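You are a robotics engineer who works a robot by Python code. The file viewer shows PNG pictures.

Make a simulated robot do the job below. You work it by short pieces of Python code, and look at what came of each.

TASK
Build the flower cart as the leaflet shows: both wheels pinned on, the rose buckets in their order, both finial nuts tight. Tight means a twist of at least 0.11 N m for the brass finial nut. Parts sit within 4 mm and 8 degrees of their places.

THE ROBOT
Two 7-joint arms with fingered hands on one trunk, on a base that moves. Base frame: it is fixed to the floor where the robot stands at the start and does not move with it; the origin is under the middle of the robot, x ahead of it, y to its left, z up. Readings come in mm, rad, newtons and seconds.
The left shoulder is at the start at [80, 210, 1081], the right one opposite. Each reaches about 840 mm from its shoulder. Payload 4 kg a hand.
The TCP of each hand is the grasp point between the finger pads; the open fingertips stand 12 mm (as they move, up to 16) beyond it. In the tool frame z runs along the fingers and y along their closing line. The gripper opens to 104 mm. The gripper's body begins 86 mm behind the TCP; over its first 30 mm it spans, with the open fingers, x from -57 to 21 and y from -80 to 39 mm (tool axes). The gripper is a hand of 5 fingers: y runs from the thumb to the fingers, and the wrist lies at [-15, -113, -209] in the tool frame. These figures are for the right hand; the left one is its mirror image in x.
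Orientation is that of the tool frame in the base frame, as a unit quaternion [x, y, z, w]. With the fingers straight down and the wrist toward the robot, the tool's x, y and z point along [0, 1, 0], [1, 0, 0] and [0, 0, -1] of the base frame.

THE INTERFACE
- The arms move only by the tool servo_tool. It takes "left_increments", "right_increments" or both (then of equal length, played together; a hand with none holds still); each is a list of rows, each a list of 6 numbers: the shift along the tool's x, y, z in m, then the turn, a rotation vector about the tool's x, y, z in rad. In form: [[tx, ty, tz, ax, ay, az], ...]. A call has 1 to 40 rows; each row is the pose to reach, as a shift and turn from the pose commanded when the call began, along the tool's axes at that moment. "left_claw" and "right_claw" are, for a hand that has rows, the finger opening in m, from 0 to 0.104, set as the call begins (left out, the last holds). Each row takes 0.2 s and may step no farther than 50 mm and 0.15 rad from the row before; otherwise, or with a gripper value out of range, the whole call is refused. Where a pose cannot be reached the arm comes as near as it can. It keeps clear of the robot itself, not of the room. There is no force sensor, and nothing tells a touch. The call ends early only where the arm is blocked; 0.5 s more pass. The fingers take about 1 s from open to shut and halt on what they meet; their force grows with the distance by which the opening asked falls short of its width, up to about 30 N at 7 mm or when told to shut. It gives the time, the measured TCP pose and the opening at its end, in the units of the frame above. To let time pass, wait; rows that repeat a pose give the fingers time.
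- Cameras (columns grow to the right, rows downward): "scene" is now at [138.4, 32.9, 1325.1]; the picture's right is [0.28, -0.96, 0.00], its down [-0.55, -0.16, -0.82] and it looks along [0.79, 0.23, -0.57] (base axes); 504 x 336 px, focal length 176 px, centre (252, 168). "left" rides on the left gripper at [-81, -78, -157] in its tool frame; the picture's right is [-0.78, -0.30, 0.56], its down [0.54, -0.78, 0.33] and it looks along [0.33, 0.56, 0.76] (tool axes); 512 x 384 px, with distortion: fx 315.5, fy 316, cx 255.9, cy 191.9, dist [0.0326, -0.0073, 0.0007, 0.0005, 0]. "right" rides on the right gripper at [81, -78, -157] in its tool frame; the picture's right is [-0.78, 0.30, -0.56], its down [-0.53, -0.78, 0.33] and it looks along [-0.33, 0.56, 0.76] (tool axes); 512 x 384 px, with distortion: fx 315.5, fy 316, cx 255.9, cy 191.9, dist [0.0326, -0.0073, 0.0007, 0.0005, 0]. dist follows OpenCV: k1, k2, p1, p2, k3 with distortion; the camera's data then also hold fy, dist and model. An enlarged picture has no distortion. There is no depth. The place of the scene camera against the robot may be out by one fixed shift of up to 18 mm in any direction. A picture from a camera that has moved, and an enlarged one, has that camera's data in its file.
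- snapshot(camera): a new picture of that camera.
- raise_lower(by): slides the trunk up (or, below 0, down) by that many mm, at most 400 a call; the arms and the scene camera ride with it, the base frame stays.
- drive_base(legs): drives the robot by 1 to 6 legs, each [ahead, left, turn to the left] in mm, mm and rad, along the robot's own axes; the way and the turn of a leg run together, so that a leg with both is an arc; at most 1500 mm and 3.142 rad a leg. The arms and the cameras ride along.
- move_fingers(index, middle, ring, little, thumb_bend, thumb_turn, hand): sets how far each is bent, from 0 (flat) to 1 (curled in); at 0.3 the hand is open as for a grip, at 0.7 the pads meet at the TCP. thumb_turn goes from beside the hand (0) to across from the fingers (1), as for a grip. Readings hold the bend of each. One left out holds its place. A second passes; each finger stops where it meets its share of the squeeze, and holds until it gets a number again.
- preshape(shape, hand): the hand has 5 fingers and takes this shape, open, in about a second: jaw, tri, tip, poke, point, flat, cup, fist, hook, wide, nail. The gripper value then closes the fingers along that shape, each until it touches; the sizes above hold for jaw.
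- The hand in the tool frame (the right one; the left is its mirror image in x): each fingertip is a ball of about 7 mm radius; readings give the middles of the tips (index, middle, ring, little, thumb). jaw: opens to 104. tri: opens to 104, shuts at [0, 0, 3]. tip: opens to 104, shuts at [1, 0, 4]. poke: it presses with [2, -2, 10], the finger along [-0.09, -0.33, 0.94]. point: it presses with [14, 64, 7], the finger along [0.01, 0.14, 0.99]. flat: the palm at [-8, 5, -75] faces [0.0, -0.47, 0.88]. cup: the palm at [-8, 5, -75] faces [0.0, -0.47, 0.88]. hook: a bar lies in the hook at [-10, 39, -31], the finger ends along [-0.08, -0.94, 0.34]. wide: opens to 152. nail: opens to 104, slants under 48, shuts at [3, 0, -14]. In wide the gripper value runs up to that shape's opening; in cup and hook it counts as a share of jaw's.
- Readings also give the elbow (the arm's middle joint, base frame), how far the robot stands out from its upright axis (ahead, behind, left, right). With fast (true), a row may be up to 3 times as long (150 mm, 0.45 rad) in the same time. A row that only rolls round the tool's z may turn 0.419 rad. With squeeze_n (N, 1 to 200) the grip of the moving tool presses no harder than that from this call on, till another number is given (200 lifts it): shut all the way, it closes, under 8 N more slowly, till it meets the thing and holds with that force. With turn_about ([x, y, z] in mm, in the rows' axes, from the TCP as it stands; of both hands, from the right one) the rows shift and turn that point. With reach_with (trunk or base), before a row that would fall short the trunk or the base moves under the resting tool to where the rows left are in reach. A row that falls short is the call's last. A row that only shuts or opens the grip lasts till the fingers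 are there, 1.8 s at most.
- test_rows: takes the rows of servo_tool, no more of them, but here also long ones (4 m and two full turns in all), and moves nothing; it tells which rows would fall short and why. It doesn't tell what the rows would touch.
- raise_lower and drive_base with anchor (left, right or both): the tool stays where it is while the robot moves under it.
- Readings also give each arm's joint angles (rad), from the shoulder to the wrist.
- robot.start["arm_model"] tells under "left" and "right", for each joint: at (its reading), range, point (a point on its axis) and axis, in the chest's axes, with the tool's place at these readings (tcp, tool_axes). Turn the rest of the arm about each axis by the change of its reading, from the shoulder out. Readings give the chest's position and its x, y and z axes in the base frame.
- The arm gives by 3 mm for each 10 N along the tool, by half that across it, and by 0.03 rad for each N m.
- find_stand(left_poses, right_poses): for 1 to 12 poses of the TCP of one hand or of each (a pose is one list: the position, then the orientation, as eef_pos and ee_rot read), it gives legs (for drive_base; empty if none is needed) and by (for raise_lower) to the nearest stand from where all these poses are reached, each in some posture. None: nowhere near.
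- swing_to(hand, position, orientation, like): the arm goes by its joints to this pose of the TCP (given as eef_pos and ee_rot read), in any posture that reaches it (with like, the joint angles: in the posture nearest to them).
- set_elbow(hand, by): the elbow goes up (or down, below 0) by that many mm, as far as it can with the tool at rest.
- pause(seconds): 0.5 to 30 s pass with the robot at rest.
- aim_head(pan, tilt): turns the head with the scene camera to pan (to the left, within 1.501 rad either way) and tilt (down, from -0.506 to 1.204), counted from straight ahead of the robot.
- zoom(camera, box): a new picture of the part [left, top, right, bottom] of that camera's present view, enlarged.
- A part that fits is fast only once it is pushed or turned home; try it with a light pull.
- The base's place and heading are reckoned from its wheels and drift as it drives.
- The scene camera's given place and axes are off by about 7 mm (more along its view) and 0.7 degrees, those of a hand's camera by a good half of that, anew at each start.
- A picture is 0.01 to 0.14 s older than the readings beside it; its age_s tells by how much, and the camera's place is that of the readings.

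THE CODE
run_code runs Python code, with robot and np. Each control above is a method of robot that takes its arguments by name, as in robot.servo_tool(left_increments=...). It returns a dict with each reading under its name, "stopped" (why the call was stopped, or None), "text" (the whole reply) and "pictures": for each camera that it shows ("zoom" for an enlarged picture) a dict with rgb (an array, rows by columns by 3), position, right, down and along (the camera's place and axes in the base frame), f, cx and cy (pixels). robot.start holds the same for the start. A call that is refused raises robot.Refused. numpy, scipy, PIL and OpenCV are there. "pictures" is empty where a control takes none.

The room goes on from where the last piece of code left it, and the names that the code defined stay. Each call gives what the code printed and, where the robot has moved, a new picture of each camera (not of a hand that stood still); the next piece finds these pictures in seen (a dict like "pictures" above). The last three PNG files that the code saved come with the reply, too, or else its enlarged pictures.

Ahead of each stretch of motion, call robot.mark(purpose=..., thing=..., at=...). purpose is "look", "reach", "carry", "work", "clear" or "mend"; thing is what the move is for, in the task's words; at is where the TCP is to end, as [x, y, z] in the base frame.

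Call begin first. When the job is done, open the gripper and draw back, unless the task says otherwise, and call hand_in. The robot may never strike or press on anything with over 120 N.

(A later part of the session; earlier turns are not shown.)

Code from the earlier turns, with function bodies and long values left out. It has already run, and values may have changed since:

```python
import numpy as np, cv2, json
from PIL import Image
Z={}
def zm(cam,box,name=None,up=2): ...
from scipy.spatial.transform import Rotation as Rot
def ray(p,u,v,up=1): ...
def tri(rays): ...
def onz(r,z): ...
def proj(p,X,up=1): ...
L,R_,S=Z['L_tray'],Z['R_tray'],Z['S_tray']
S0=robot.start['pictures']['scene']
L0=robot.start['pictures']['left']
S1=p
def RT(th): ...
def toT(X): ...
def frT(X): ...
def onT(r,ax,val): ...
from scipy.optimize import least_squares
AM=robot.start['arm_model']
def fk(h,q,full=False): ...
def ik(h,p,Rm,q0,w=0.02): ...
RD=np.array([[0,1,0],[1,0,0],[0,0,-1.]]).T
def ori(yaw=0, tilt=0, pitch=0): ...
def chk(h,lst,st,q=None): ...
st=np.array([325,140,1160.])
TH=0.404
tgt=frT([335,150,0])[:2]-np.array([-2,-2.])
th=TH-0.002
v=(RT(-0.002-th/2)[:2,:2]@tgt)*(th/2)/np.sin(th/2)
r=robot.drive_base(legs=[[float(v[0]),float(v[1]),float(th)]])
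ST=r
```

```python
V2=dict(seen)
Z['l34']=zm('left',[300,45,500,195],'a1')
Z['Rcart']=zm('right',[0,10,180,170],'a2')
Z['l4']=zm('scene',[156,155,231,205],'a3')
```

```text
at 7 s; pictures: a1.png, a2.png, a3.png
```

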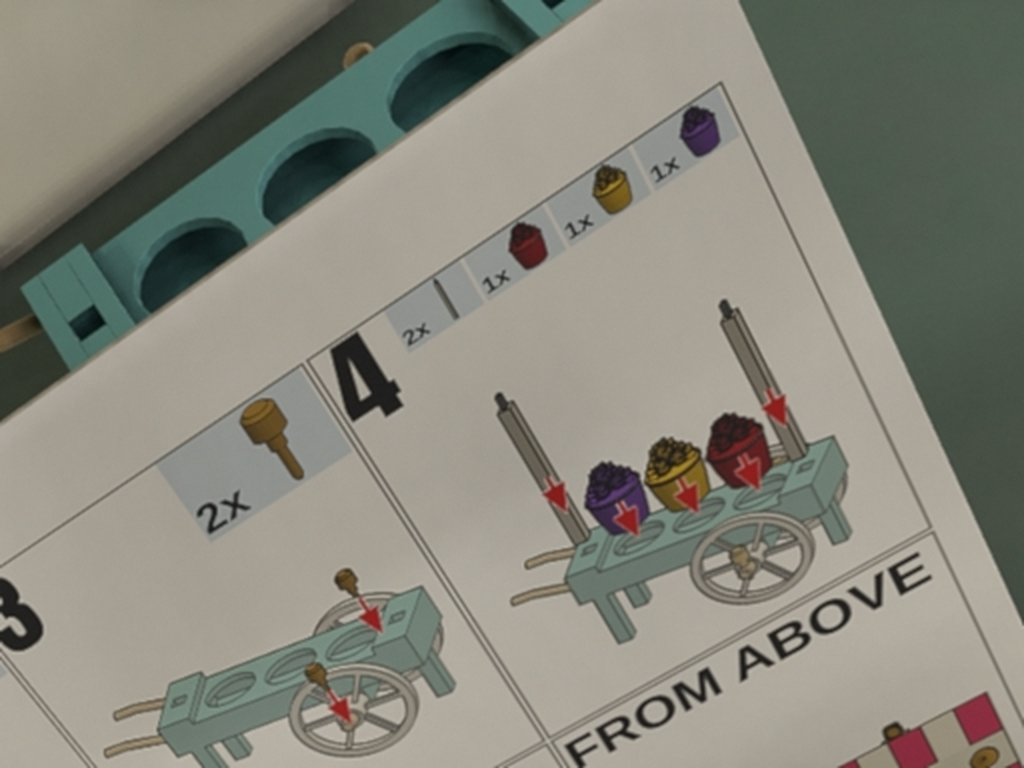

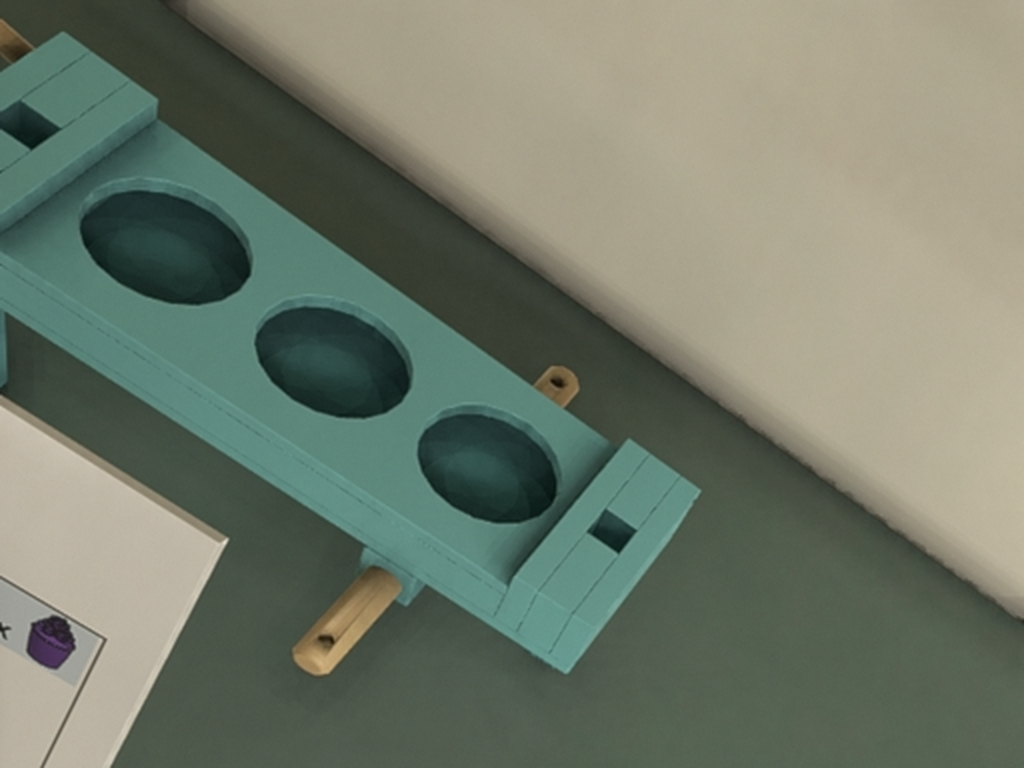

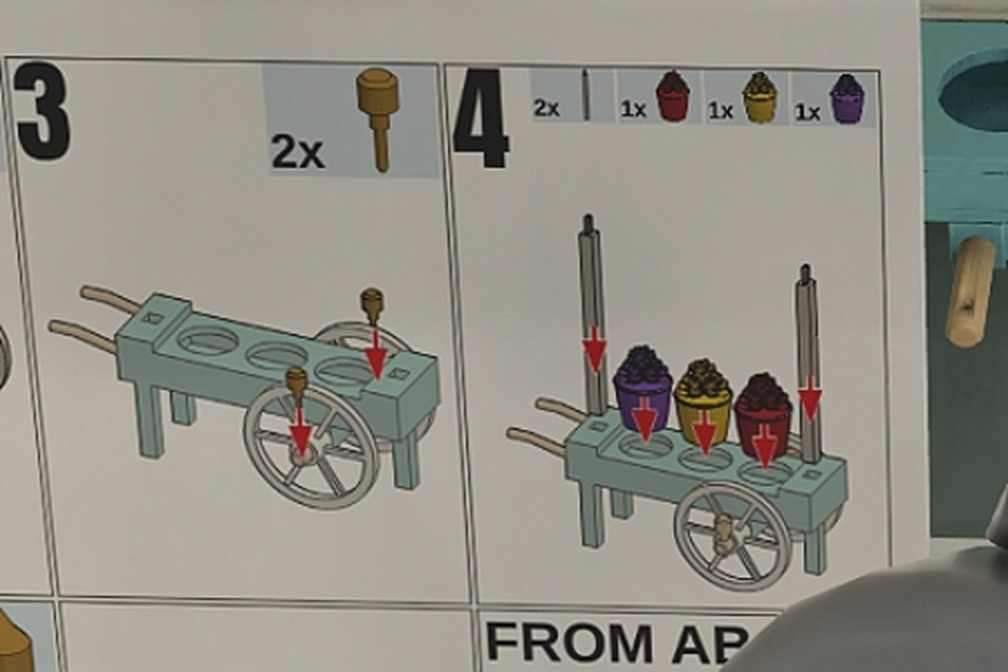

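```python
Z['R2tray']=zm('right',[130,205,370,384],'a1')
Z['S2tray']=zm('scene',[280,145,460,275],'a2')
Z['L2leaf']=zm('left',[260,15,512,240],'a3')
```

```text
at 7 s; pictures: a1.png, a2.png, a3.png
```

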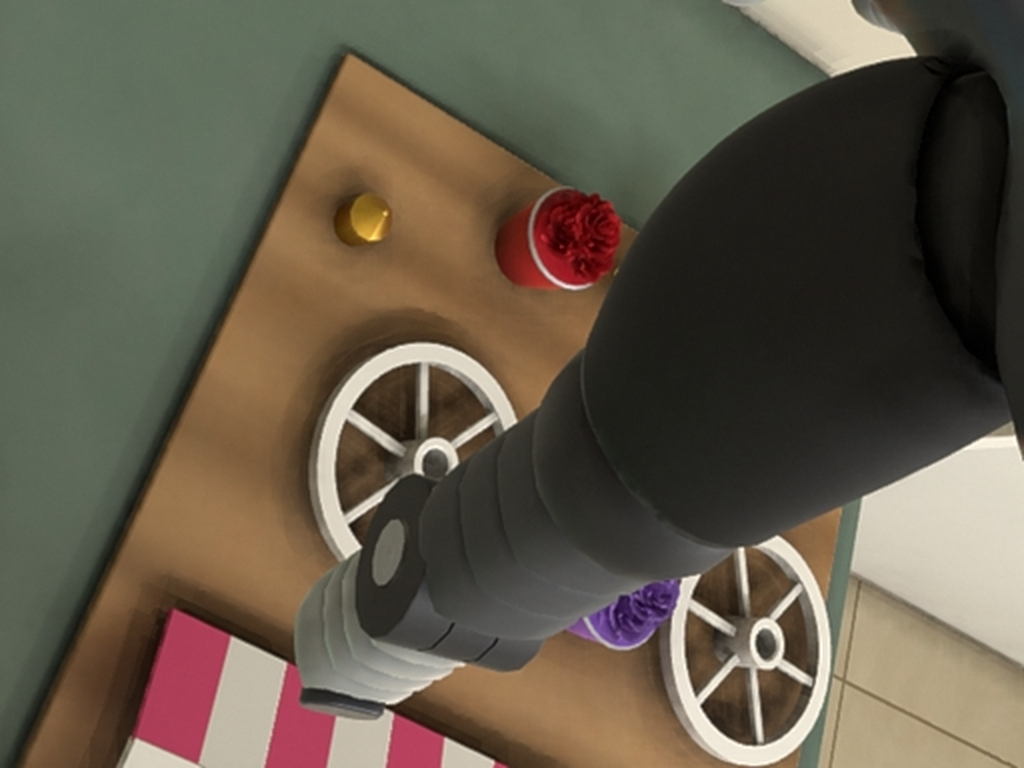

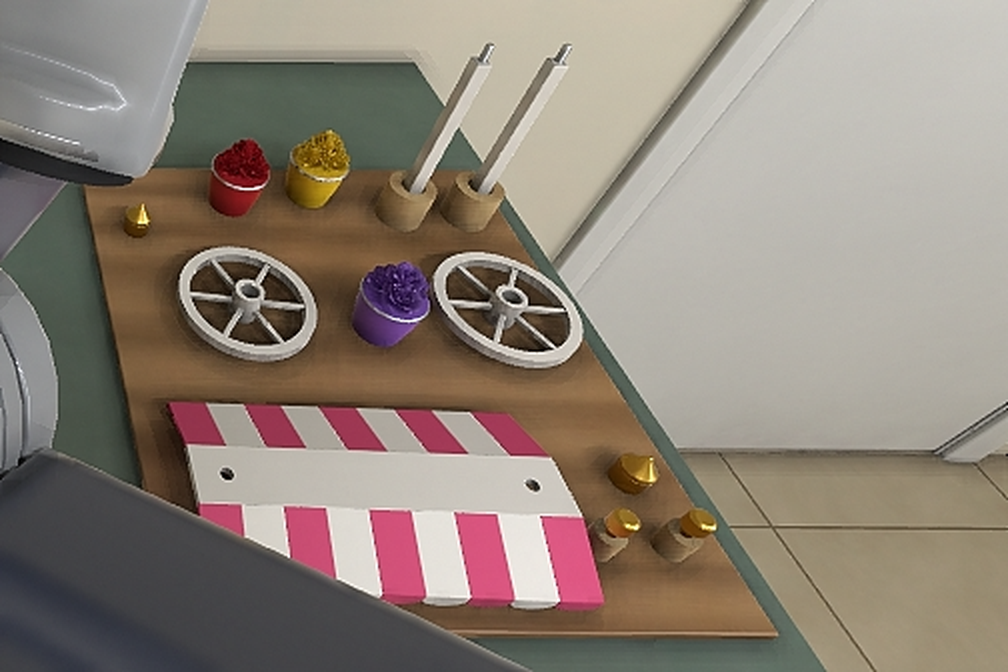

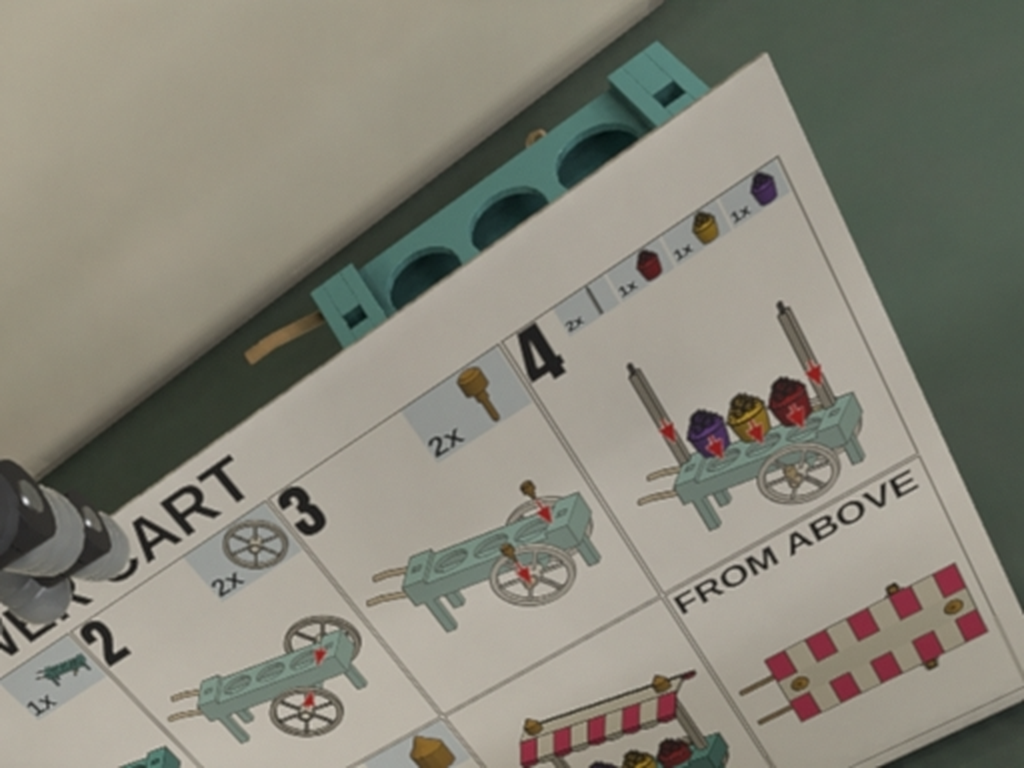

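```python
Z['R2leaf']=zm('right',[0,90,160,260],'a1')
Z['S2leaf']=zm('scene',[80,135,260,255],'a2')
Z['S2cart']=zm('scene',[205,142,265,182],'a3')
```

```text
at 7 s; pictures: a1.png, a2.png, a3.png
```

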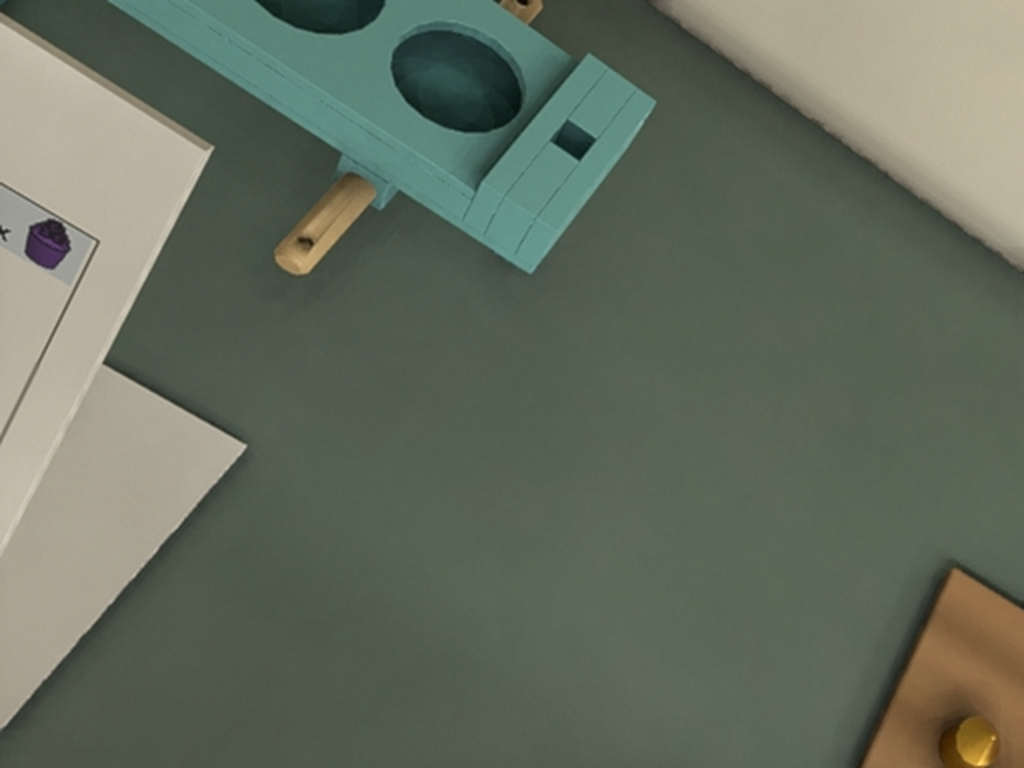

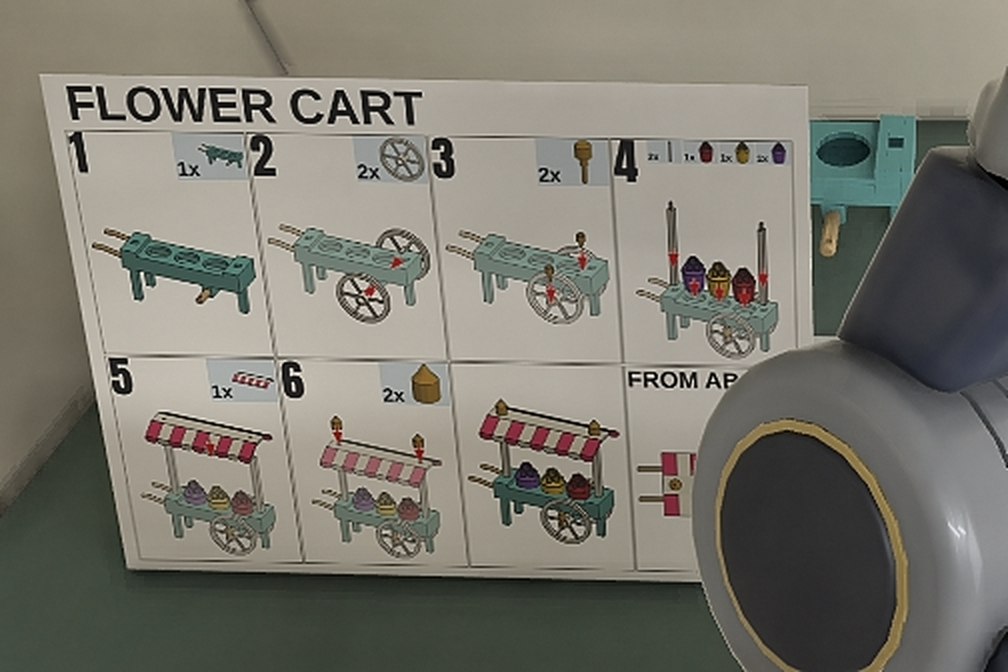

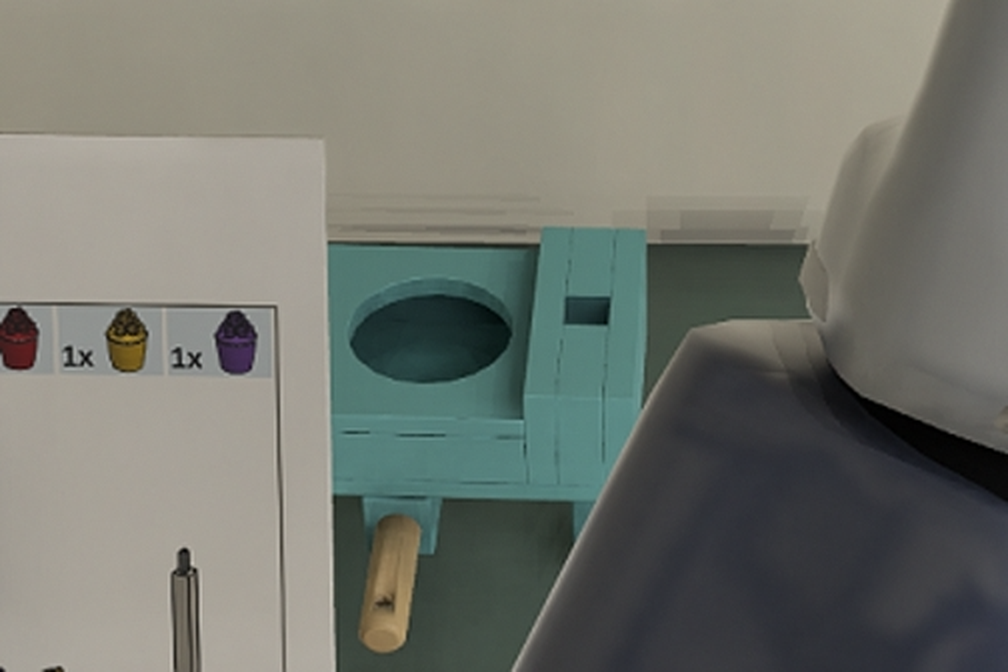

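```python
OBS=[]
def add(p,cam,stand,d,up=2,sig=2.0):
    key=(cam,tuple(np.round(p['position'],1)),tuple(np.round(p['along'],3)))
    for n,(u,v) in d.items(): OBS.append(dict(p=p,cam=cam,stand=stand,n=n,uv=np.array([u,v],float),up=up,sig=sig,key=key))
add(Z['L_tray'],'left',0,dict(aHR=(713,108),aHL=(424,476),nutL=(121,341),whL=(297,283),tNL=(530,668),tFL=(50,387),rRN=(786,74),rRF=(708,59),rLN=(427,536),rLF=(366,502),aFL=(330,487),pin1=(826,17)))
add(Z['R_tray'],'right',0,dict(aHR=(573,371),nutR=(794,411),whR=(755,160),tNR=(831,660),rRN=(624,434),rRF=(637,353),aFR=(636,300),pin1=(682,451),pin2=(796,488)))
add(Z['S_tray'],'scene',0,dict(aHR=(602,486),aHL=(242,505),pin1=(694,496),pin2=(780,491),nutR=(749,457),nutL=(207,287),whL=(321,355),whR=(639,339),tNL=(166,667),tNR=(868,612),tFL=(150,277),rRN=(652,506),rRF=(634,463),rLN=(201,531),rLF=(201,484),post1=(569,32),post2=(658,29)))
add(Z['c2'],'scene',0,dict(c0sF=(631,263),c0FR=(685,224),c0FL=(609,225)))
add(Z['Rcart'],'right',1,dict(c0sF=(612,531),c0FR=(701,491),c0FL=(631,438),c0sB=(27,124),c0BL=(63,32),c0BR=(157,100),c0hN=(327,638),lfTR=(222,543),lfFr=(105,640)))
add(Z['L2leaf'],'left',1,dict(c0sF=(670,94),c0FR=(658,41),c0FL=(609,76),c0sB=(355,317),c0BL=(311,291),c0BR=(351,263),lfTR=(766,54),lfFr=(779,156)))
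add(Z['S2cart'],'scene',1,dict(c0sF=(587,310),c0FR=(645,229),c0FL=(542,228),c0hN=(385,601),lfTR=(324,140),lfFr=(275,306)))
add(Z['R2tray'],'right',1,dict(tFL=(348,54),nutL=(386,213),whL=(436,459),whR=(767,642),aFL=(173,609),rLF=(133,736)))
add(Z['S2tray'],'scene',1,dict(nutL=(143,203),whL=(249,289),whR=(511,296),aFL=(168,402),rLF=(187,445),rLN=(198,504),rRF=(551,457),rRN=(581,517),aHL=(226,473),aHR=(532,485),nutR=(656,457),tNR=(777,632),post1=(489,46),post2=(567,46),pin1=(627,519),pin2=(702,519)))
CAL={c:np.zeros(6) for c in ('left','right','scene')}
SSH=np.zeros(3)  # fixed shift of the scene camera (table frame)
def corr(p,cam,cal=None,ssh=None,dv=None):
    c=(CAL if cal is None else cal)[cam]
    Rm=np.array([p['right'],p['down'],p['along']],float).T
    U,_,Vt=np.linalg.svd(Rm);Rm=U@Vt
    pos=np.array(p['position'],float)+Rm@c[:3]
    Rm=Rm@Rot.from_rotvec(c[3:]).as_matrix()
    if dv is not None:
        pos=pos+dv[:3];Rm=Rm@Rot.from_rotvec(dv[3:]).as_matrix()
    q=dict(p);q.update(position=pos,right=Rm[:,0],down=Rm[:,1],along=Rm[:,2]);return q
PT={}
def BA(verbose=True):
    global CAL,PT,DV,ODO
    cnt={}
    for o in OBS: cnt.setdefault(o['n'],set()).add(o['key'])
    names=[n for n in cnt if len(cnt[n])>1]; ob=[o for o in OBS if o['n'] in names]
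    keys=sorted({o['key'] for o in ob})
    X0=np.array([PT[n] if n in PT else tri([ray(corr(o['p'],o['cam']),*o['uv'],o['up']) for o in ob if o['n']==n])[0] for n in names])
    cams=['left','right','scene']
    x0=np.r_[np.concatenate([CAL[c] for c in cams]),np.zeros(3),np.zeros(6*len(keys)),X0.ravel()]
    sg=np.r_[[2.5,2.5,3.5,.005,.005,.005]*2,[8,8,9,.008,.008,.008],[6,6,.02],np.concatenate([[.4,.4,.4,.0012,.0012,.0012] for k in keys])]
    groups={}
    for o in ob: groups.setdefault(id(o['p']),[]).append(o)
    G=[(g[0],np.array([names.index(o['n']) for o in g]),np.array([o['uv'] for o in g]),np.array([o['sig'] for o in g]),keys.index(g[0]['key'])) for g in groups.values()]
    order=[o for g in groups.values() for o in g]
    def f(x):
        cal={c:x[6*i:6*i+6] for i,c in enumerate(cams)};od=x[18:21];dv=x[21:21+6*len(keys)].reshape(-1,6);X=x[21+6*len(keys):].reshape(-1,3)
        res=[]
        for o,idx,uv,s,ki in G:
            P=X[idx]
            if o['stand']==0: P=(P-[250,270,0])@RT(od[2]).T+[250+od[0],270+od[1],0]
            res.append(((proj(corr(o['p'],o['cam'],cal,None,dv[ki]),P,o['up'])-uv)/s[:,None]).ravel())
        return np.r_[np.concatenate(res),x[:len(sg)]/sg]
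    s=least_squares(f,x0,x_scale=np.r_[sg,np.ones(X0.size)],loss='soft_l1',f_scale=2.0)
    x=s.x;CAL={c:x[6*i:6*i+6].copy() for i,c in enumerate(cams)};ODO=x[18:21]
    DV={k:v for k,v in zip(keys,x[21:21+6*len(keys)].reshape(-1,6))}
    X=x[21+6*len(keys):].reshape(-1,3);PT.update({n:X[i] for i,n in enumerate(names)})
    C=np.linalg.inv(s.jac.T@s.jac);sd=np.sqrt(np.diag(C))
    rr=s.fun[:2*len(order)].reshape(-1,2)
    print('rms',np.sqrt((rr**2).mean()).round(2),'bad',[(o['n'],o['cam'],r.round(1).tolist()) for o,r in zip(order,rr) if np.abs(r).max()>2.2])
    for i,c in enumerate(cams): print(c,CAL[c][:3].round(1),np.degrees(CAL[c][3:]).round(2),'sd',sd[6*i:6*i+3].round(1),np.degrees(sd[6*i+3:6*i+6]).round(2))
    print('odo',ODO)
    if verbose:
        for i,n in enumerate(names):
            if verbose is True or n in verbose: print(n,toT(X[i]).round(1),sd[21+6*len(keys)+3*i:][:3].round(1))
BA()
```

```text
rms 0.35 bad []
left [ 0.2  0.5 -1. ] [-0.19  0.02 -0.03] sd [2.  2.  2.6] [0.21 0.17 0.19]
right [ 0.9 -0.5 -1.1] [-0.06  0.11  0.14] sd [2.2 1.9 2.6] [0.18 0.23 0.17]
scene [-4.9  8.4 11.8] [-0.24 -0.11 -0.17] sd [2.5 2.7 3. ] [0.19 0.2  0.19]
odo [ 1.189 -1.395 -0.012]
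aHR [ 756.9 -229.6  835.3] [4.1 4.9 5.7]
aHL [761.7 -42.7 833.8] [3.8 3.4 6. ]
nutL [990.6 -33.4 832.8] [5.1 3.  5.9]
whL [910.3 -99.4 827.4] [4.7 3.5 5.9]
tNL [680.5  -1.2 802. ] [4.1 3.5 6.9]
tFL [1061.7    3.1  802. ] [5.7 2.9 6.2]
rRN [ 738.1 -250.7  834.3] [4.  5.1 5.8]
rRF [ 776.8 -251.6  833.8] [4.3 5.  5.8]
rLN [740.9 -20.9 834.3] [3.6 3.3 5.9]
rLF [780.1 -21.8 833.8] [3.4 3.2 5.7]
aFL [821.8 -23.7 813.5] [3.8 3.2 6. ]
pin1 [ 732.6 -270.1  843.4] [4.1 5.3 5.7]
nutR [ 775.5 -315.2  835.6] [4.8 5.6 6.1]
whR [ 906.5 -291.7  829.4] [5.4 5.1 5.9]
tNR [ 686.9 -351.9  800.5] [4.3 6.3 6.4]
pin2 [ 734.6 -315.9  841.7] [4.4 5.7 5.9]
post1 [1011.1 -258.1  983. ] [7.3 4.5 5.1]
post2 [1011.2 -313.2  983.2] [7.5 5.  5.1]
c0sF [1080.3  223.6  885.4] [4.9 2.7 5.5]
c0FR [1115.8  210.1  884.6] [5.3 2.8 5.5]
c0FL [1116.   237.9  885. ] [5.2 2.9 5.6]
c0sB [1079.1  411.6  890. ] [4.5 3.9 6. ]
c0BL [1111.6  424.5  893.1] [4.8 4.3 6.1]
c0BR [1113.1  397.6  890.5] [4.9 4.  6.1]
c0hN [1012.5  272.3  844.4] [4.4 2.8 6.1]
lfTR [ 916.   252.6 1058.8] [3.1 2.2 3.8]
lfFr [ 899.2  261.7 1033.4] [3.  2.2 4. ]
at 7 s; pictures: none, as the robot has not moved
```

```python
from scipy.interpolate import PchipInterpolator
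from scipy.spatial.transform import RotationSpline, Slerp
np.set_printoptions(precision=2)
RTH=RT(TH)
def pose(h,r=None):
    r=ST if r is None else r
    return RTH.T@np.array(r[h+'_eef_pos']),RTH.T@Rot.from_quat(r[h+'_ee_rot']).as_matrix()
def path(start,wps,vs=38,ws=0.125,n=None,ease=True,vend=None):
    P=[start[0]]+[np.array(w[0],float) for w in wps];Rs=[start[1]]+[w[1] for w in wps]
    c=[0]
    for i in range(1,len(P)):
        v=wps[i-1][2] if len(wps[i-1])>2 else vs
        c.append(c[-1]+max(np.linalg.norm(P[i]-P[i-1])/v,np.linalg.norm(Rot.from_matrix(Rs[i]@Rs[i-1].T).as_rotvec())/ws,0.05))
    c=np.array(c);Q=Rot.from_matrix(Rs).as_quat()
    for i in range(1,len(Q)):
        if Q[i]@Q[i-1]<0:Q[i]*=-1
    fp=PchipInterpolator(c,np.array(P));fq=PchipInterpolator(c,Q)
    N=int(np.ceil(c[-1]+(1.5 if ease else 0))) if n is None else n
    while True:
        w=np.ones(N)
        if ease and N>=3: w[0]=.5;w[-1]=.4
        if ease and N>=6: w[1]=.85;w[-2]=.75
        s=np.cumsum(w)/w.sum()*c[-1]
        out=[(fp(t),Rot.from_quat(fq(t)).as_matrix()) for t in s]
        al=[start]+out
        ok=all(np.linalg.norm(a[0]-b[0])<49 and np.linalg.norm(Rot.from_matrix(a[1].T@b[1]).as_rotvec())<0.147 for a,b in zip(al,al[1:]))
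        if ok: return out
        N+=1
def rows(start,ps):
    return [np.r_[start[1].T@(p-start[0])/1000,Rot.from_matrix(start[1].T@R).as_rotvec()].tolist() for p,R in ps]
def eul(R):
    # yaw,tilt,pitch of ori()
    M=RD.T@R; a=Rot.from_matrix(M).as_euler('ZYX',degrees=True); return np.array([-a[0],a[1],-a[2]])
def show(r,hs=('left','right')):
    for h in hs:
        p,R=pose(h,r);print(h,p.round(1),eul(R).round(1),'w',r[h+'_grip_width'],'q',np.round(r[h+'_joint angles'],2),'elb',toT(r[h+'_elbow']).round())
    if r['stopped']: print('STOPPED',r['stopped'])
def mark(purpose,thing,p): robot.mark(purpose=purpose,thing=thing,at=frT(p).round(1).tolist())
def go(left=None,right=None,lc=None,rc=None,test=False,vs=38,ws=0.125,hold=0,ease=True,start=None,**kw):
    global ST
    W={h:w for h,w in (('left',left),('right',right)) if w is not None}
    S={h:(start[h] if start and h in start else pose(h)) for h in W}
    PS={h:path(S[h],W[h],vs,ws,ease=ease) for h in W};N=max(len(v) for v in PS.values())
    PS={h:(v if len(v)==N else path(S[h],W[h],vs,ws,n=N,ease=ease)) for h,v in PS.items()}
    N=max(len(v) for v in PS.values())
    a={h+'_increments':rows(S[h],v+[v[-1]]*(N-len(v)+hold)) for h,v in PS.items()}
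    if test:
        if N>40:
            k=int(np.ceil(N/39));a={n:(v[k-1::k]+[v[-1]]) for n,v in a.items()}
        t=robot.test_rows(**a);print(N,'rows:',t['text']);return t
    if lc is not None:a['left_claw']=lc/1000
    if rc is not None:a['right_claw']=rc/1000
    ST=robot.servo_tool(**a,**kw);print(N,'rows');show(ST,W.keys())
    for h in W:
        p,R=pose(h);print('  err',(p-W[h][-1][0]).round(1),np.degrees(Rot.from_matrix(R@W[h][-1][1].T).as_rotvec()).round(2))
    return ST
show(ST)
for n,(p,u,v,c) in {'tableNR':(Z['R_tray'],862,742,'right')}.items(): print(n,toT(onz(ray(corr(p,c),u,v,2),795)))
sc=corr(V2['scene'],'scene')
print('table front',toT(onz(ray(sc,42,277),795)),toT(onz(ray(sc,230,281),795)),toT(onz(ray(sc,437,283),795)),'far',toT(onz(ray(sc,340,156),795)))
print('leaf base corner',toT(onz(ray(corr(Z['R2leaf'],'right'),248,445,2),799)),'leaf BL',toT(onz(ray(corr(Z['S2leaf'],'scene'),127,569,2),800)))
print('handle end',toT(onz(ray(corr(Z['L2leaf'],'left'),249,357,2),880)))
for tl,pt,Y in ((30,6,262),(20,8,250)):
    o=lambda y:ori(y,tl,pt)
    go(right=[([960,60,1050],ori(0,tl,pt)),([1070,Y-50,960],o(0)),([1080,Y,870],o(0)),([1070,190,900],o(-10)),([1010,140,900],o(-32)),([920,125,900],o(-55)),([820,135,900],o(-78)),([730,150,875],o(-90))],test=True)
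```

```text
left [ 727.1  458.1 1211.7] [ 0.8 -0.2 -0. ] w 103.8 q [ 1.17  1.74 -0.55  1.79  1.57 -2.01  0.62] elb [ 518.  642. 1196.]
right [ 850.    89.9 1193. ] [ 0.8 -0.2 -0.3] w 103.7 q [-0.82  1.58  0.53  1.48 -1.06 -2.02 -0.32] elb [ 622.  174. 1144.]
tableNR [ 649.92 -375.13  795.  ]
table front [640.72 775.01 795.  ] [641.02 225.46 795.  ] [ 647.36 -369.25  795.  ] far [1239.18 -301.06  795.  ]
leaf base corner [956.96 251.71 799.  ] leaf BL [763.8  674.46 800.  ]
handle end [1111.37  477.06  880.  ]
29 rows: every row is in reach
right fingertips at the last pose, as now bent (base frame): [[639.0, 372.0, 882.0], [626.0, 365.0, 872.0], [611.0, 359.0, 867.0], [589.0, 354.0, 876.0], [593.0, 479.0, 869.0]]
29 rows: every row is in reach
right fingertips at the last pose, as now bent (base frame): [[639.0, 372.0, 883.0], [625.0, 365.0, 876.0], [609.0, 358.0, 874.0], [588.0, 355.0, 886.0], [593.0, 478.0, 866.0]]
at 7 s; pictures: scene
```

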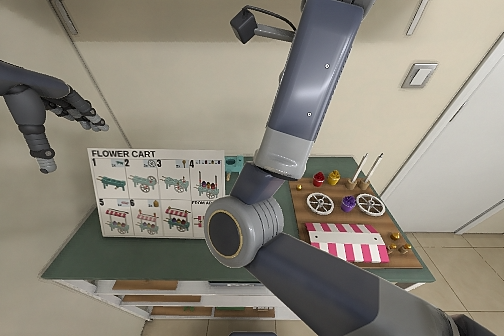

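```python
mark('reach','cart body',[1068,232,940])
o=lambda y:ori(y,28,6)
go(right=[([965,115,1060],ori(0,20,6)),([1068,232,940],o(0))],rc=104,vs=36)
```

```text
12 rows
right [1066.7  231.4  942.1] [-0.  27.7  6.1] w 103.6 q [-0.68  1.29  1.1   0.77 -0.6  -0.91  0.07] elb [ 632.  138. 1067.]
  err [-1.3 -0.6  2.1] [-0.29 -0.1  -0.09]
at 10 s; pictures: scene, right
```

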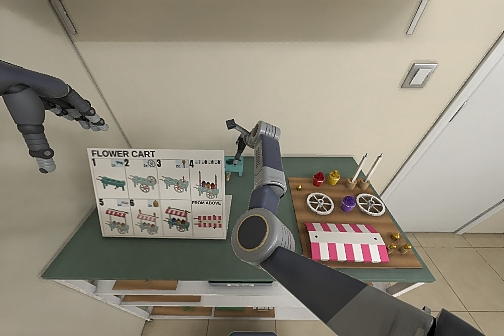

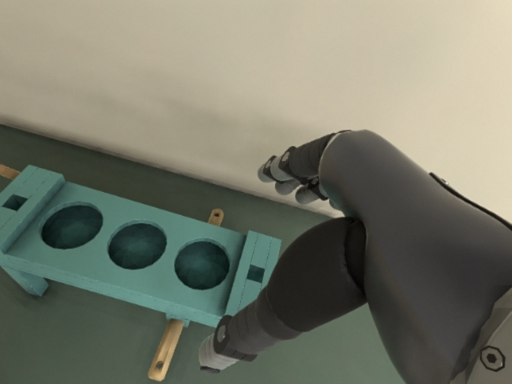

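```python
V3=dict(seen)
Z['R3a']=zm('right',[130,195,300,384],'a1')
Z['R3b']=zm('right',[0,155,180,305],'a2')
Z['S3']=zm('scene',[205,112,295,182],'a3')
```

```text
at 10 s; pictures: a1.png, a2.png, a3.png
```

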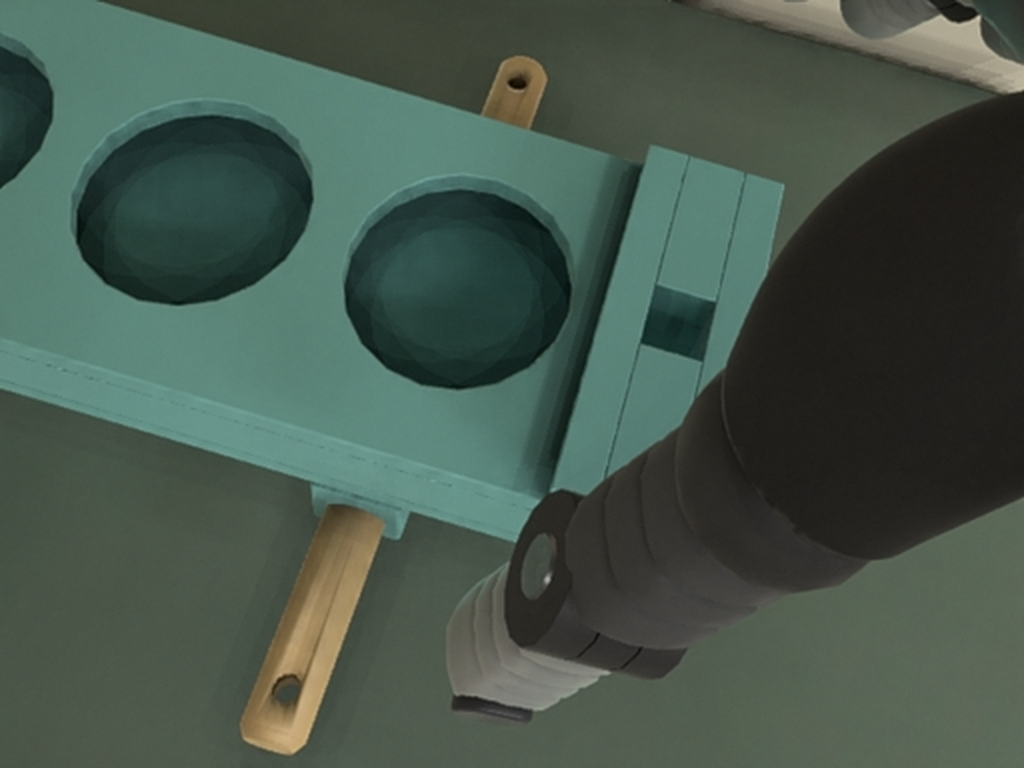

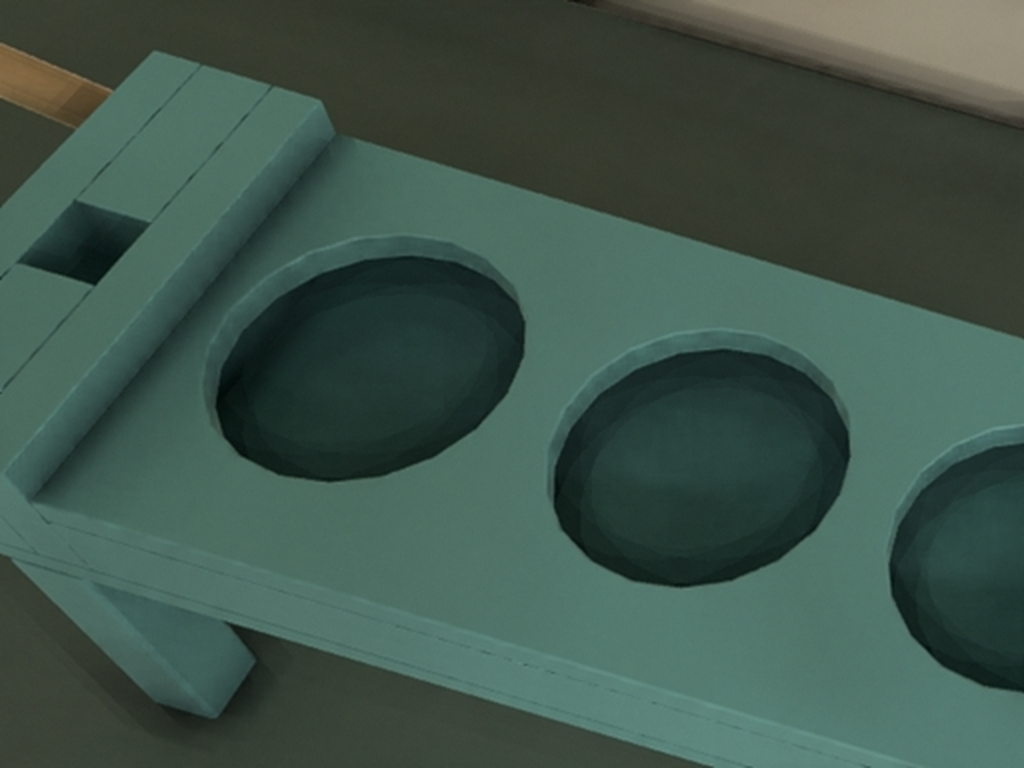

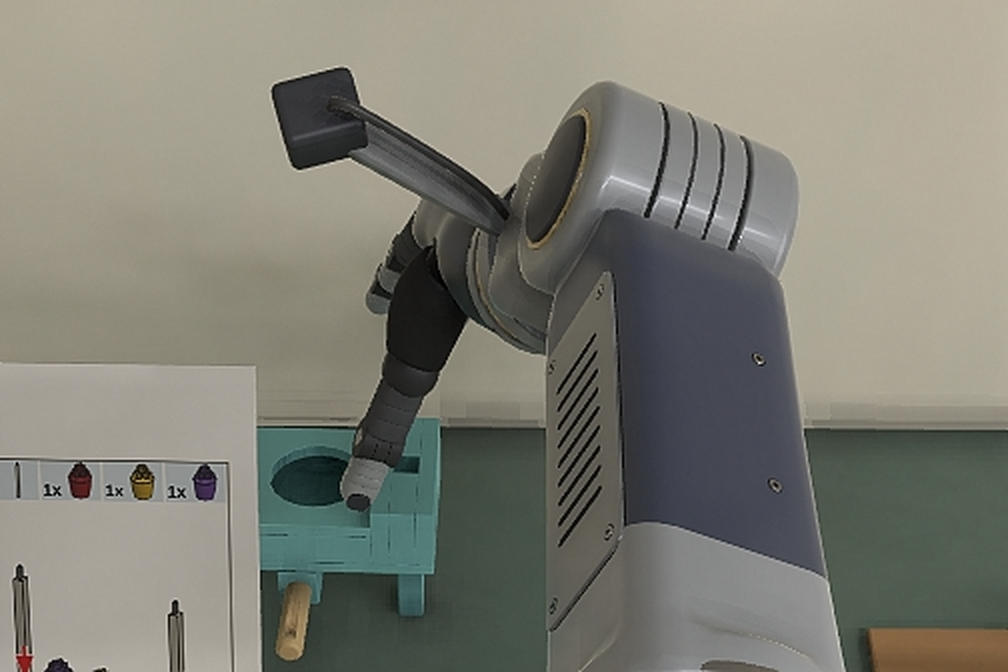

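```python
add(Z['R3a'],'right',1,dict(c0sF=(679,322),c0FR=(784,184),c0FL=(651,146),c0hN=(287,688),c0hF=(518,79)))
add(Z['R3b'],'right',1,dict(c0sB=(86,242),c0BL=(156,52),c0BR=(320,100)))
add(Z['Rcart'],'right',1,dict(c0hF=(558,382)))
add(Z['S3'],'scene',1,dict(c0FR=(439,419)))
BA([n for n in ['c0sF','c0FR','c0FL','c0hN','c0hF','c0sB','c0BL','c0BR','tFL','tNR','whL','whR']])
a=corr(Z['R3a'],'right');b=corr(Z['R3b'],'right')
zt=toT(PT['c0sF'])[2]
P=lambda p,u,v,z:toT(onz(ray(p,u,v,2),z)).round(1)
print('socket',[P(a,*x,zt) for x in [(657,285),(716,302),(703,360),(641,343)]])
print('near corner',P(b,5,472,zt)); Xn=P(b,5,472,zt)[0]
print('deck',onT(ray(b,30,499,2),0,Xn),'bottom',onT(ray(b,0,553,2),0,Xn),onT(ray(a,313,485,2),0,Xn),'axle block',onT(ray(a,398,541,2),0,Xn))
za=toT(PT['c0hN'])[2]
print('axle end',[P(a,*x,za-5) for x in [(241,735),(305,748),(330,506),(385,520)]],'far end',P(a,520,56,za))
print('holes',[P(a,*x,zt-8) for x in [(345,285),(572,280),(460,176),(455,388),(72,205),(313,190)]],[P(b,*x,zt-8) for x in [(205,385),(525,325)]])
```

```text
rms 0.35 bad []
left [ 0.9 -0.1 -1.9] [-0.09  0.02 -0.  ] sd [1.9 1.9 2.3] [0.17 0.16 0.18]
right [ 1.1  0.4 -2. ] [-0.04  0.19  0.23] sd [1.9 1.7 2.2] [0.15 0.16 0.14]
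scene [-4.9  8.  12. ] [-0.15 -0.03 -0.12] sd [2.5 2.5 2.6] [0.17 0.15 0.17]
odo [ 0.42 -3.63 -0.01]
whL [909.1 -98.6 830.9] [3.3 2.7 4. ]
tFL [1059.9    3.1  805.7] [3.6 2.4 4.1]
whR [ 905.  -290.   832.9] [3.8 3.5 4.2]
tNR [ 686.4 -349.7  803.9] [3.5 4.2 4.9]
c0sF [1078.7  222.5  888.8] [2.6 1.8 3.1]
c0FR [1114.2  209.   888. ] [2.8 1.9 3.2]
c0FL [1113.7  236.6  888.8] [2.8 1.9 3.2]
c0sB [1076.4  408.9  894.7] [2.3 2.  2.6]
c0BL [1110.9  422.8  895.3] [2.4 2.1 2.6]
c0BR [1111.3  395.5  894.5] [2.4 2.2 2.7]
c0hN [1010.7  271.   848.5] [2.4 1.8 2.9]
c0hF [1152.3  274.2  840. ] [ 7.3  5.4 12.5]
socket [array([1084.8,  228.1,  888.8]), array([1084.9,  216.6,  888.8]), array([1073.2,  216.5,  888.8]), array([1072.9,  228.1,  888.8])]
near corner [1043.6  398.5  888.8]
deck [1043.6   398.62  880.93] bottom [1043.6   417.58  851.71] [1043.6   280.18  851.19] axle block [1043.6   263.47  830.99]
axle end [array([1002.7,  276.2,  843.5]), array([1003.7,  264.9,  843.5]), array([1042.9,  276.9,  843.5]), array([1043.4,  265.9,  843.5])] far end [1153.5  274.5  848.5]
holes [array([1070.8,  283.8,  880.8]), array([1084.8,  243.9,  880.8]), array([1099.4,  271.6,  880.8]), array([1058.3,  257.9,  880.8]), array([1070.5,  337.2,  880.8]), array([1087.4,  297.2,  880.8])] [array([1066.7,  388.9,  880.8]), array([1090.9,  352.5,  880.8])]
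at 10 s; pictures: none, as the robot has not moved
```

```python
o=lambda y:ori(y+0.5,28,4)
mark('reach','cart body',[1078,264,872])
go(right=[([1077,256,905],o(0)),([1078,264,872],o(0))],vs=22)
ST=robot.servo_tool(right_increments=[[0]*6],right_claw=0.0,squeeze_n=28);show(ST,['right']);print(ST['right_fingertips'],ST['right_bend'])
```

```text
6 rows
right [1079.6  265.1  871.4] [ 0.9 28.1  4.5] w 103.6 q [-0.55  1.27  1.07  0.41 -0.64 -0.68  0.2 ] elb [ 652.  111. 1054.]
  err [ 1.6  1.1 -0.6] [ 0.12 -0.42  0.13]
right [1078.3  263.9  871.9] [ 0.8 28.2  4.4] w 67.6 q [-0.55  1.26  1.07  0.42 -0.64 -0.69  0.19] elb [ 653.  109. 1059.]
[[5.8, 34.9, 4.1], [-10.9, 35.6, 4.7], [-27.5, 35.2, 0.2], [-43.1, 42.1, -13.1], [0.5, -47.9, 3.0]] [0.48, 0.48, 0.49, 0.46, 0.4, 0.99]
at 14 s; pictures: scene, right
```

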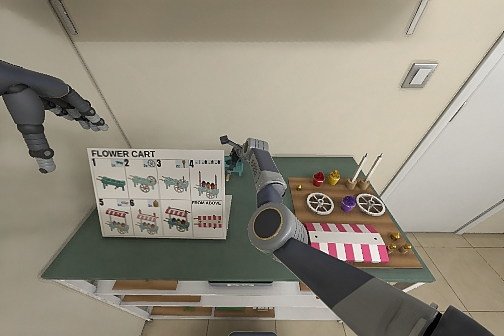

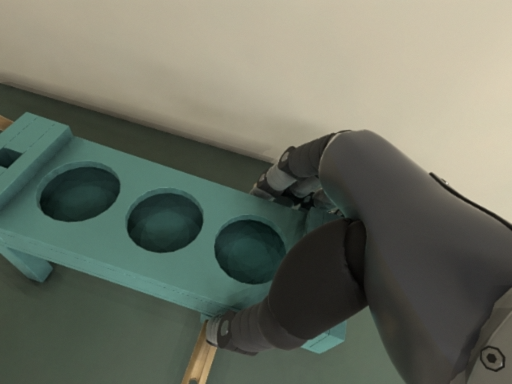

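```python
from PIL import ImageDraw
def ov(p,cam,pts,name,up=2,lines=None,cal=True):
    q=corr(p,cam) if cal else p
    im=Image.fromarray(p['rgb']);im=im.resize((im.width*up,im.height*up),Image.LANCZOS);d=ImageDraw.Draw(im)
    for n,X in pts.items():
        u,v=proj(q,frT(X),up)
        d.line([u-6,v,u+6,v],fill=(255,0,0));d.line([u,v-6,u,v+6],fill=(255,0,0));d.text((u+6,v+4),n,fill=(255,255,0))
    for Ln in (lines or []):
        uv=proj(q,np.asarray(Ln)@RTH.T,up);d.line([tuple(x) for x in uv],fill=(0,255,255))
    im.save(name+'.png')
Z['R4a']=zm('right',[0,105,200,290]);Z['R4b']=zm('right',[160,160,380,384]);Z['S4']=zm('scene',[205,130,275,182])
pp={n:toT(PT[n]) for n in PT if n.startswith('c0')}
ov(Z['R4a'],'right',pp,'a1');ov(Z['R4b'],'right',pp,'a2');ov(Z['S4'],'scene',pp,'a3')
```

```text
at 14 s; pictures: a1.png, a2.png, a3.png
```

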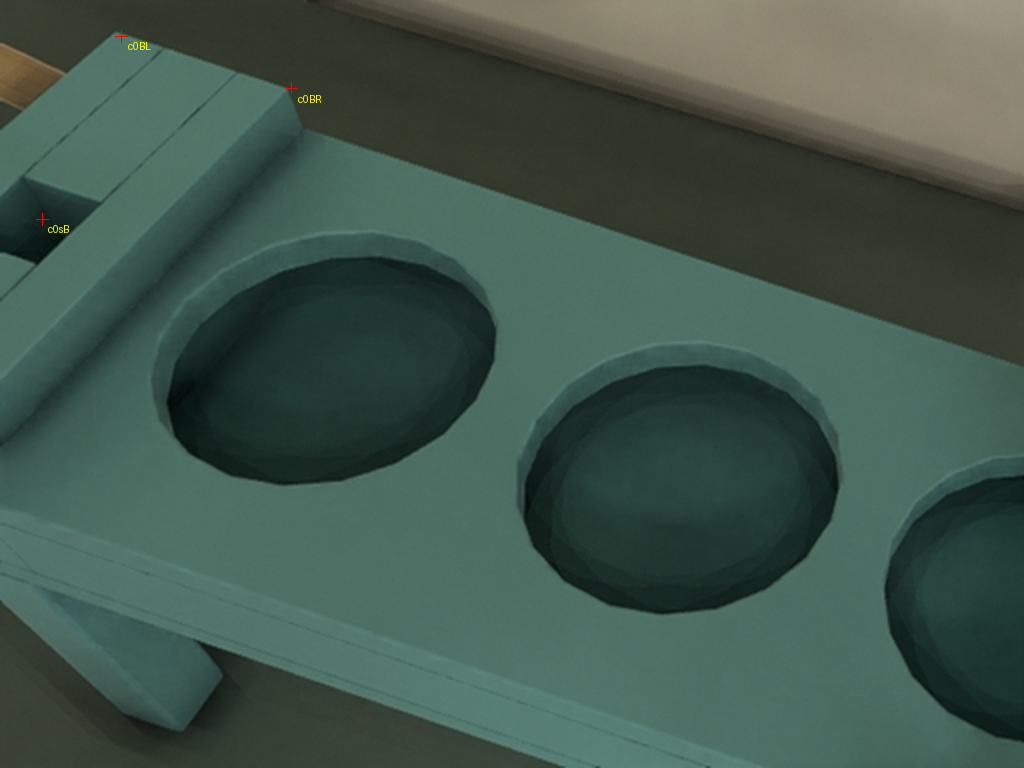

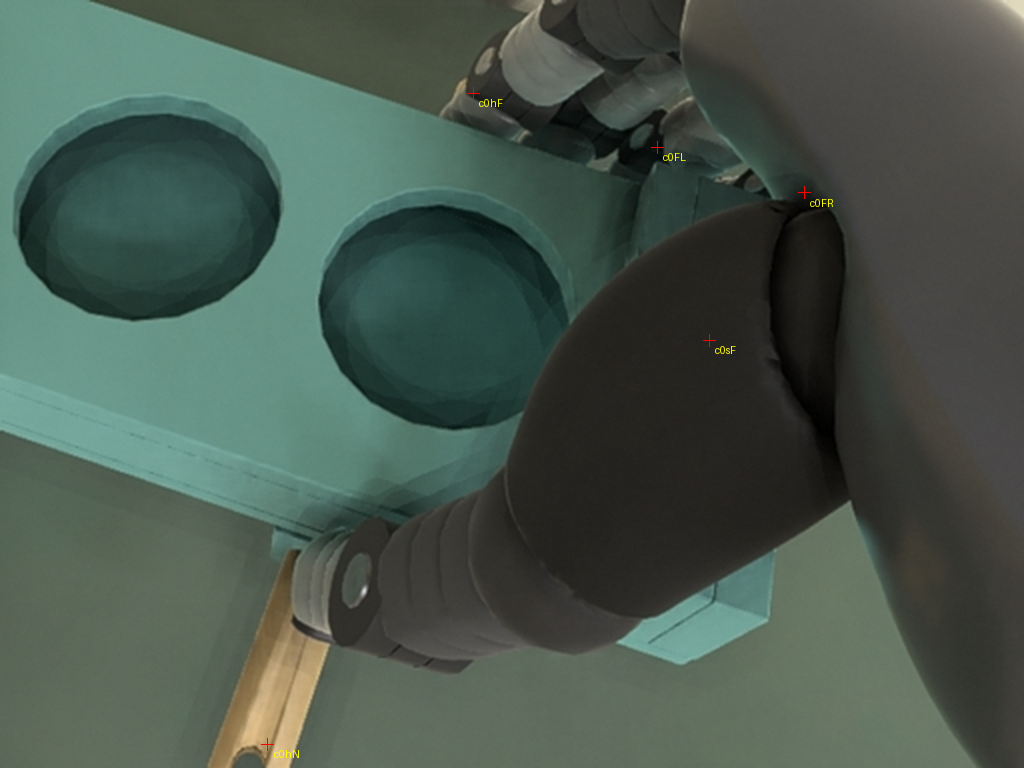

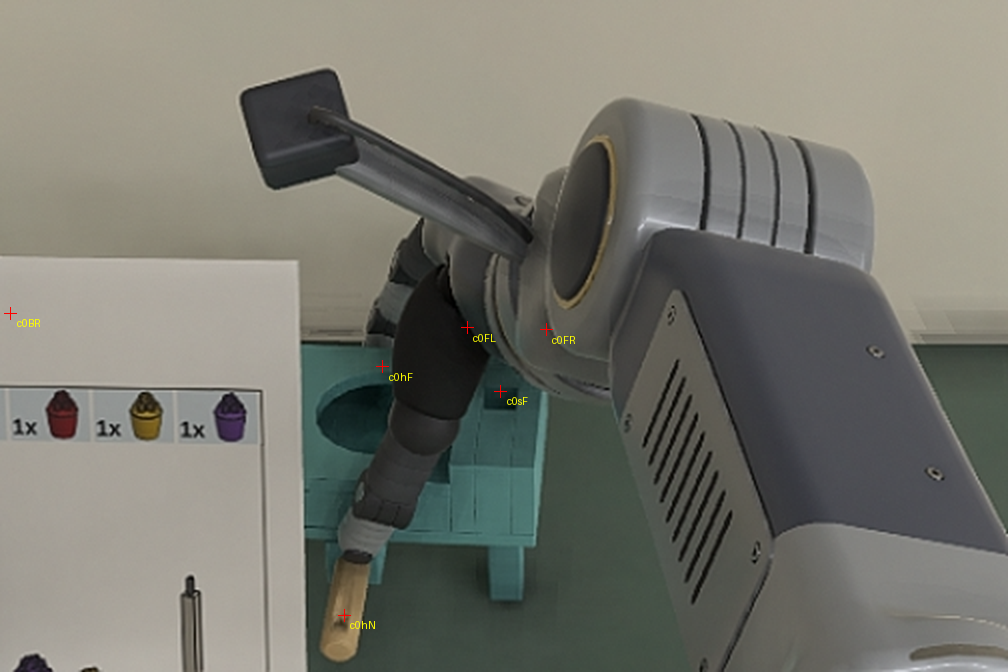

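```python
G0=pose('right');e0=eul(G0[1]);print(e0)
o=lambda y:ori(e0[0]+y,e0[1],e0[2])
mark('carry','cart body',[725,147,872])
go(right=[([1077,258,890],o(0),12),([1066,205,900],o(-8),25)],vs=25)
```

```text
[ 0.77 28.24  4.39]
6 rows
right [1066.4  205.3  900.7] [-7.2 28.3  3.8] w 64.4 q [-0.68  1.22  1.12  0.81 -0.62 -0.86  0.16] elb [ 624.  134. 1047.]
  err [0.4 0.3 0.7] [0.16 0.5  0.33]
at 16 s; pictures: scene, right
```

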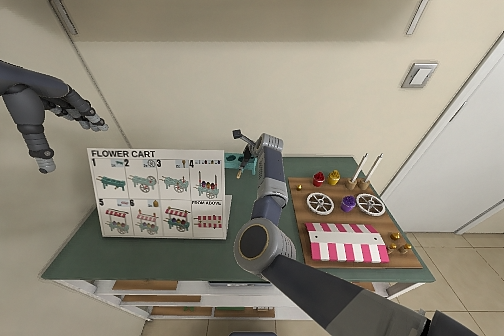

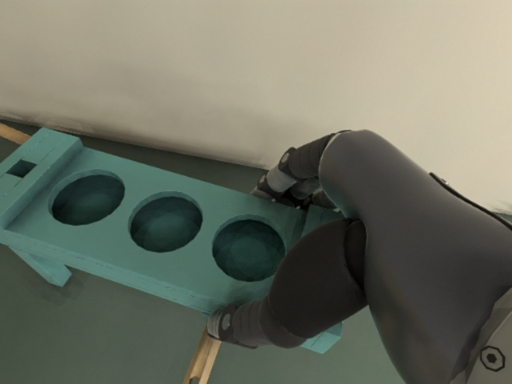

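```python
print(ST['right_fingertips'],ST['right_bend'])
Z['R5a']=zm('right',[0,105,200,290],'a1');Z['R5b']=zm('right',[160,160,380,384],'a2');Z['S5']=zm('scene',[210,135,280,187],'a3')
```

```text
[[4.4, 34.4, 3.3], [-10.7, 33.7, 4.8], [-27.3, 34.2, -0.1], [-43.2, 38.2, -11.7], [0.2, -44.4, 3.0]] [0.49, 0.49, 0.5, 0.48, 0.43, 0.99]
at 16 s; pictures: a1.png, a2.png, a3.png
```

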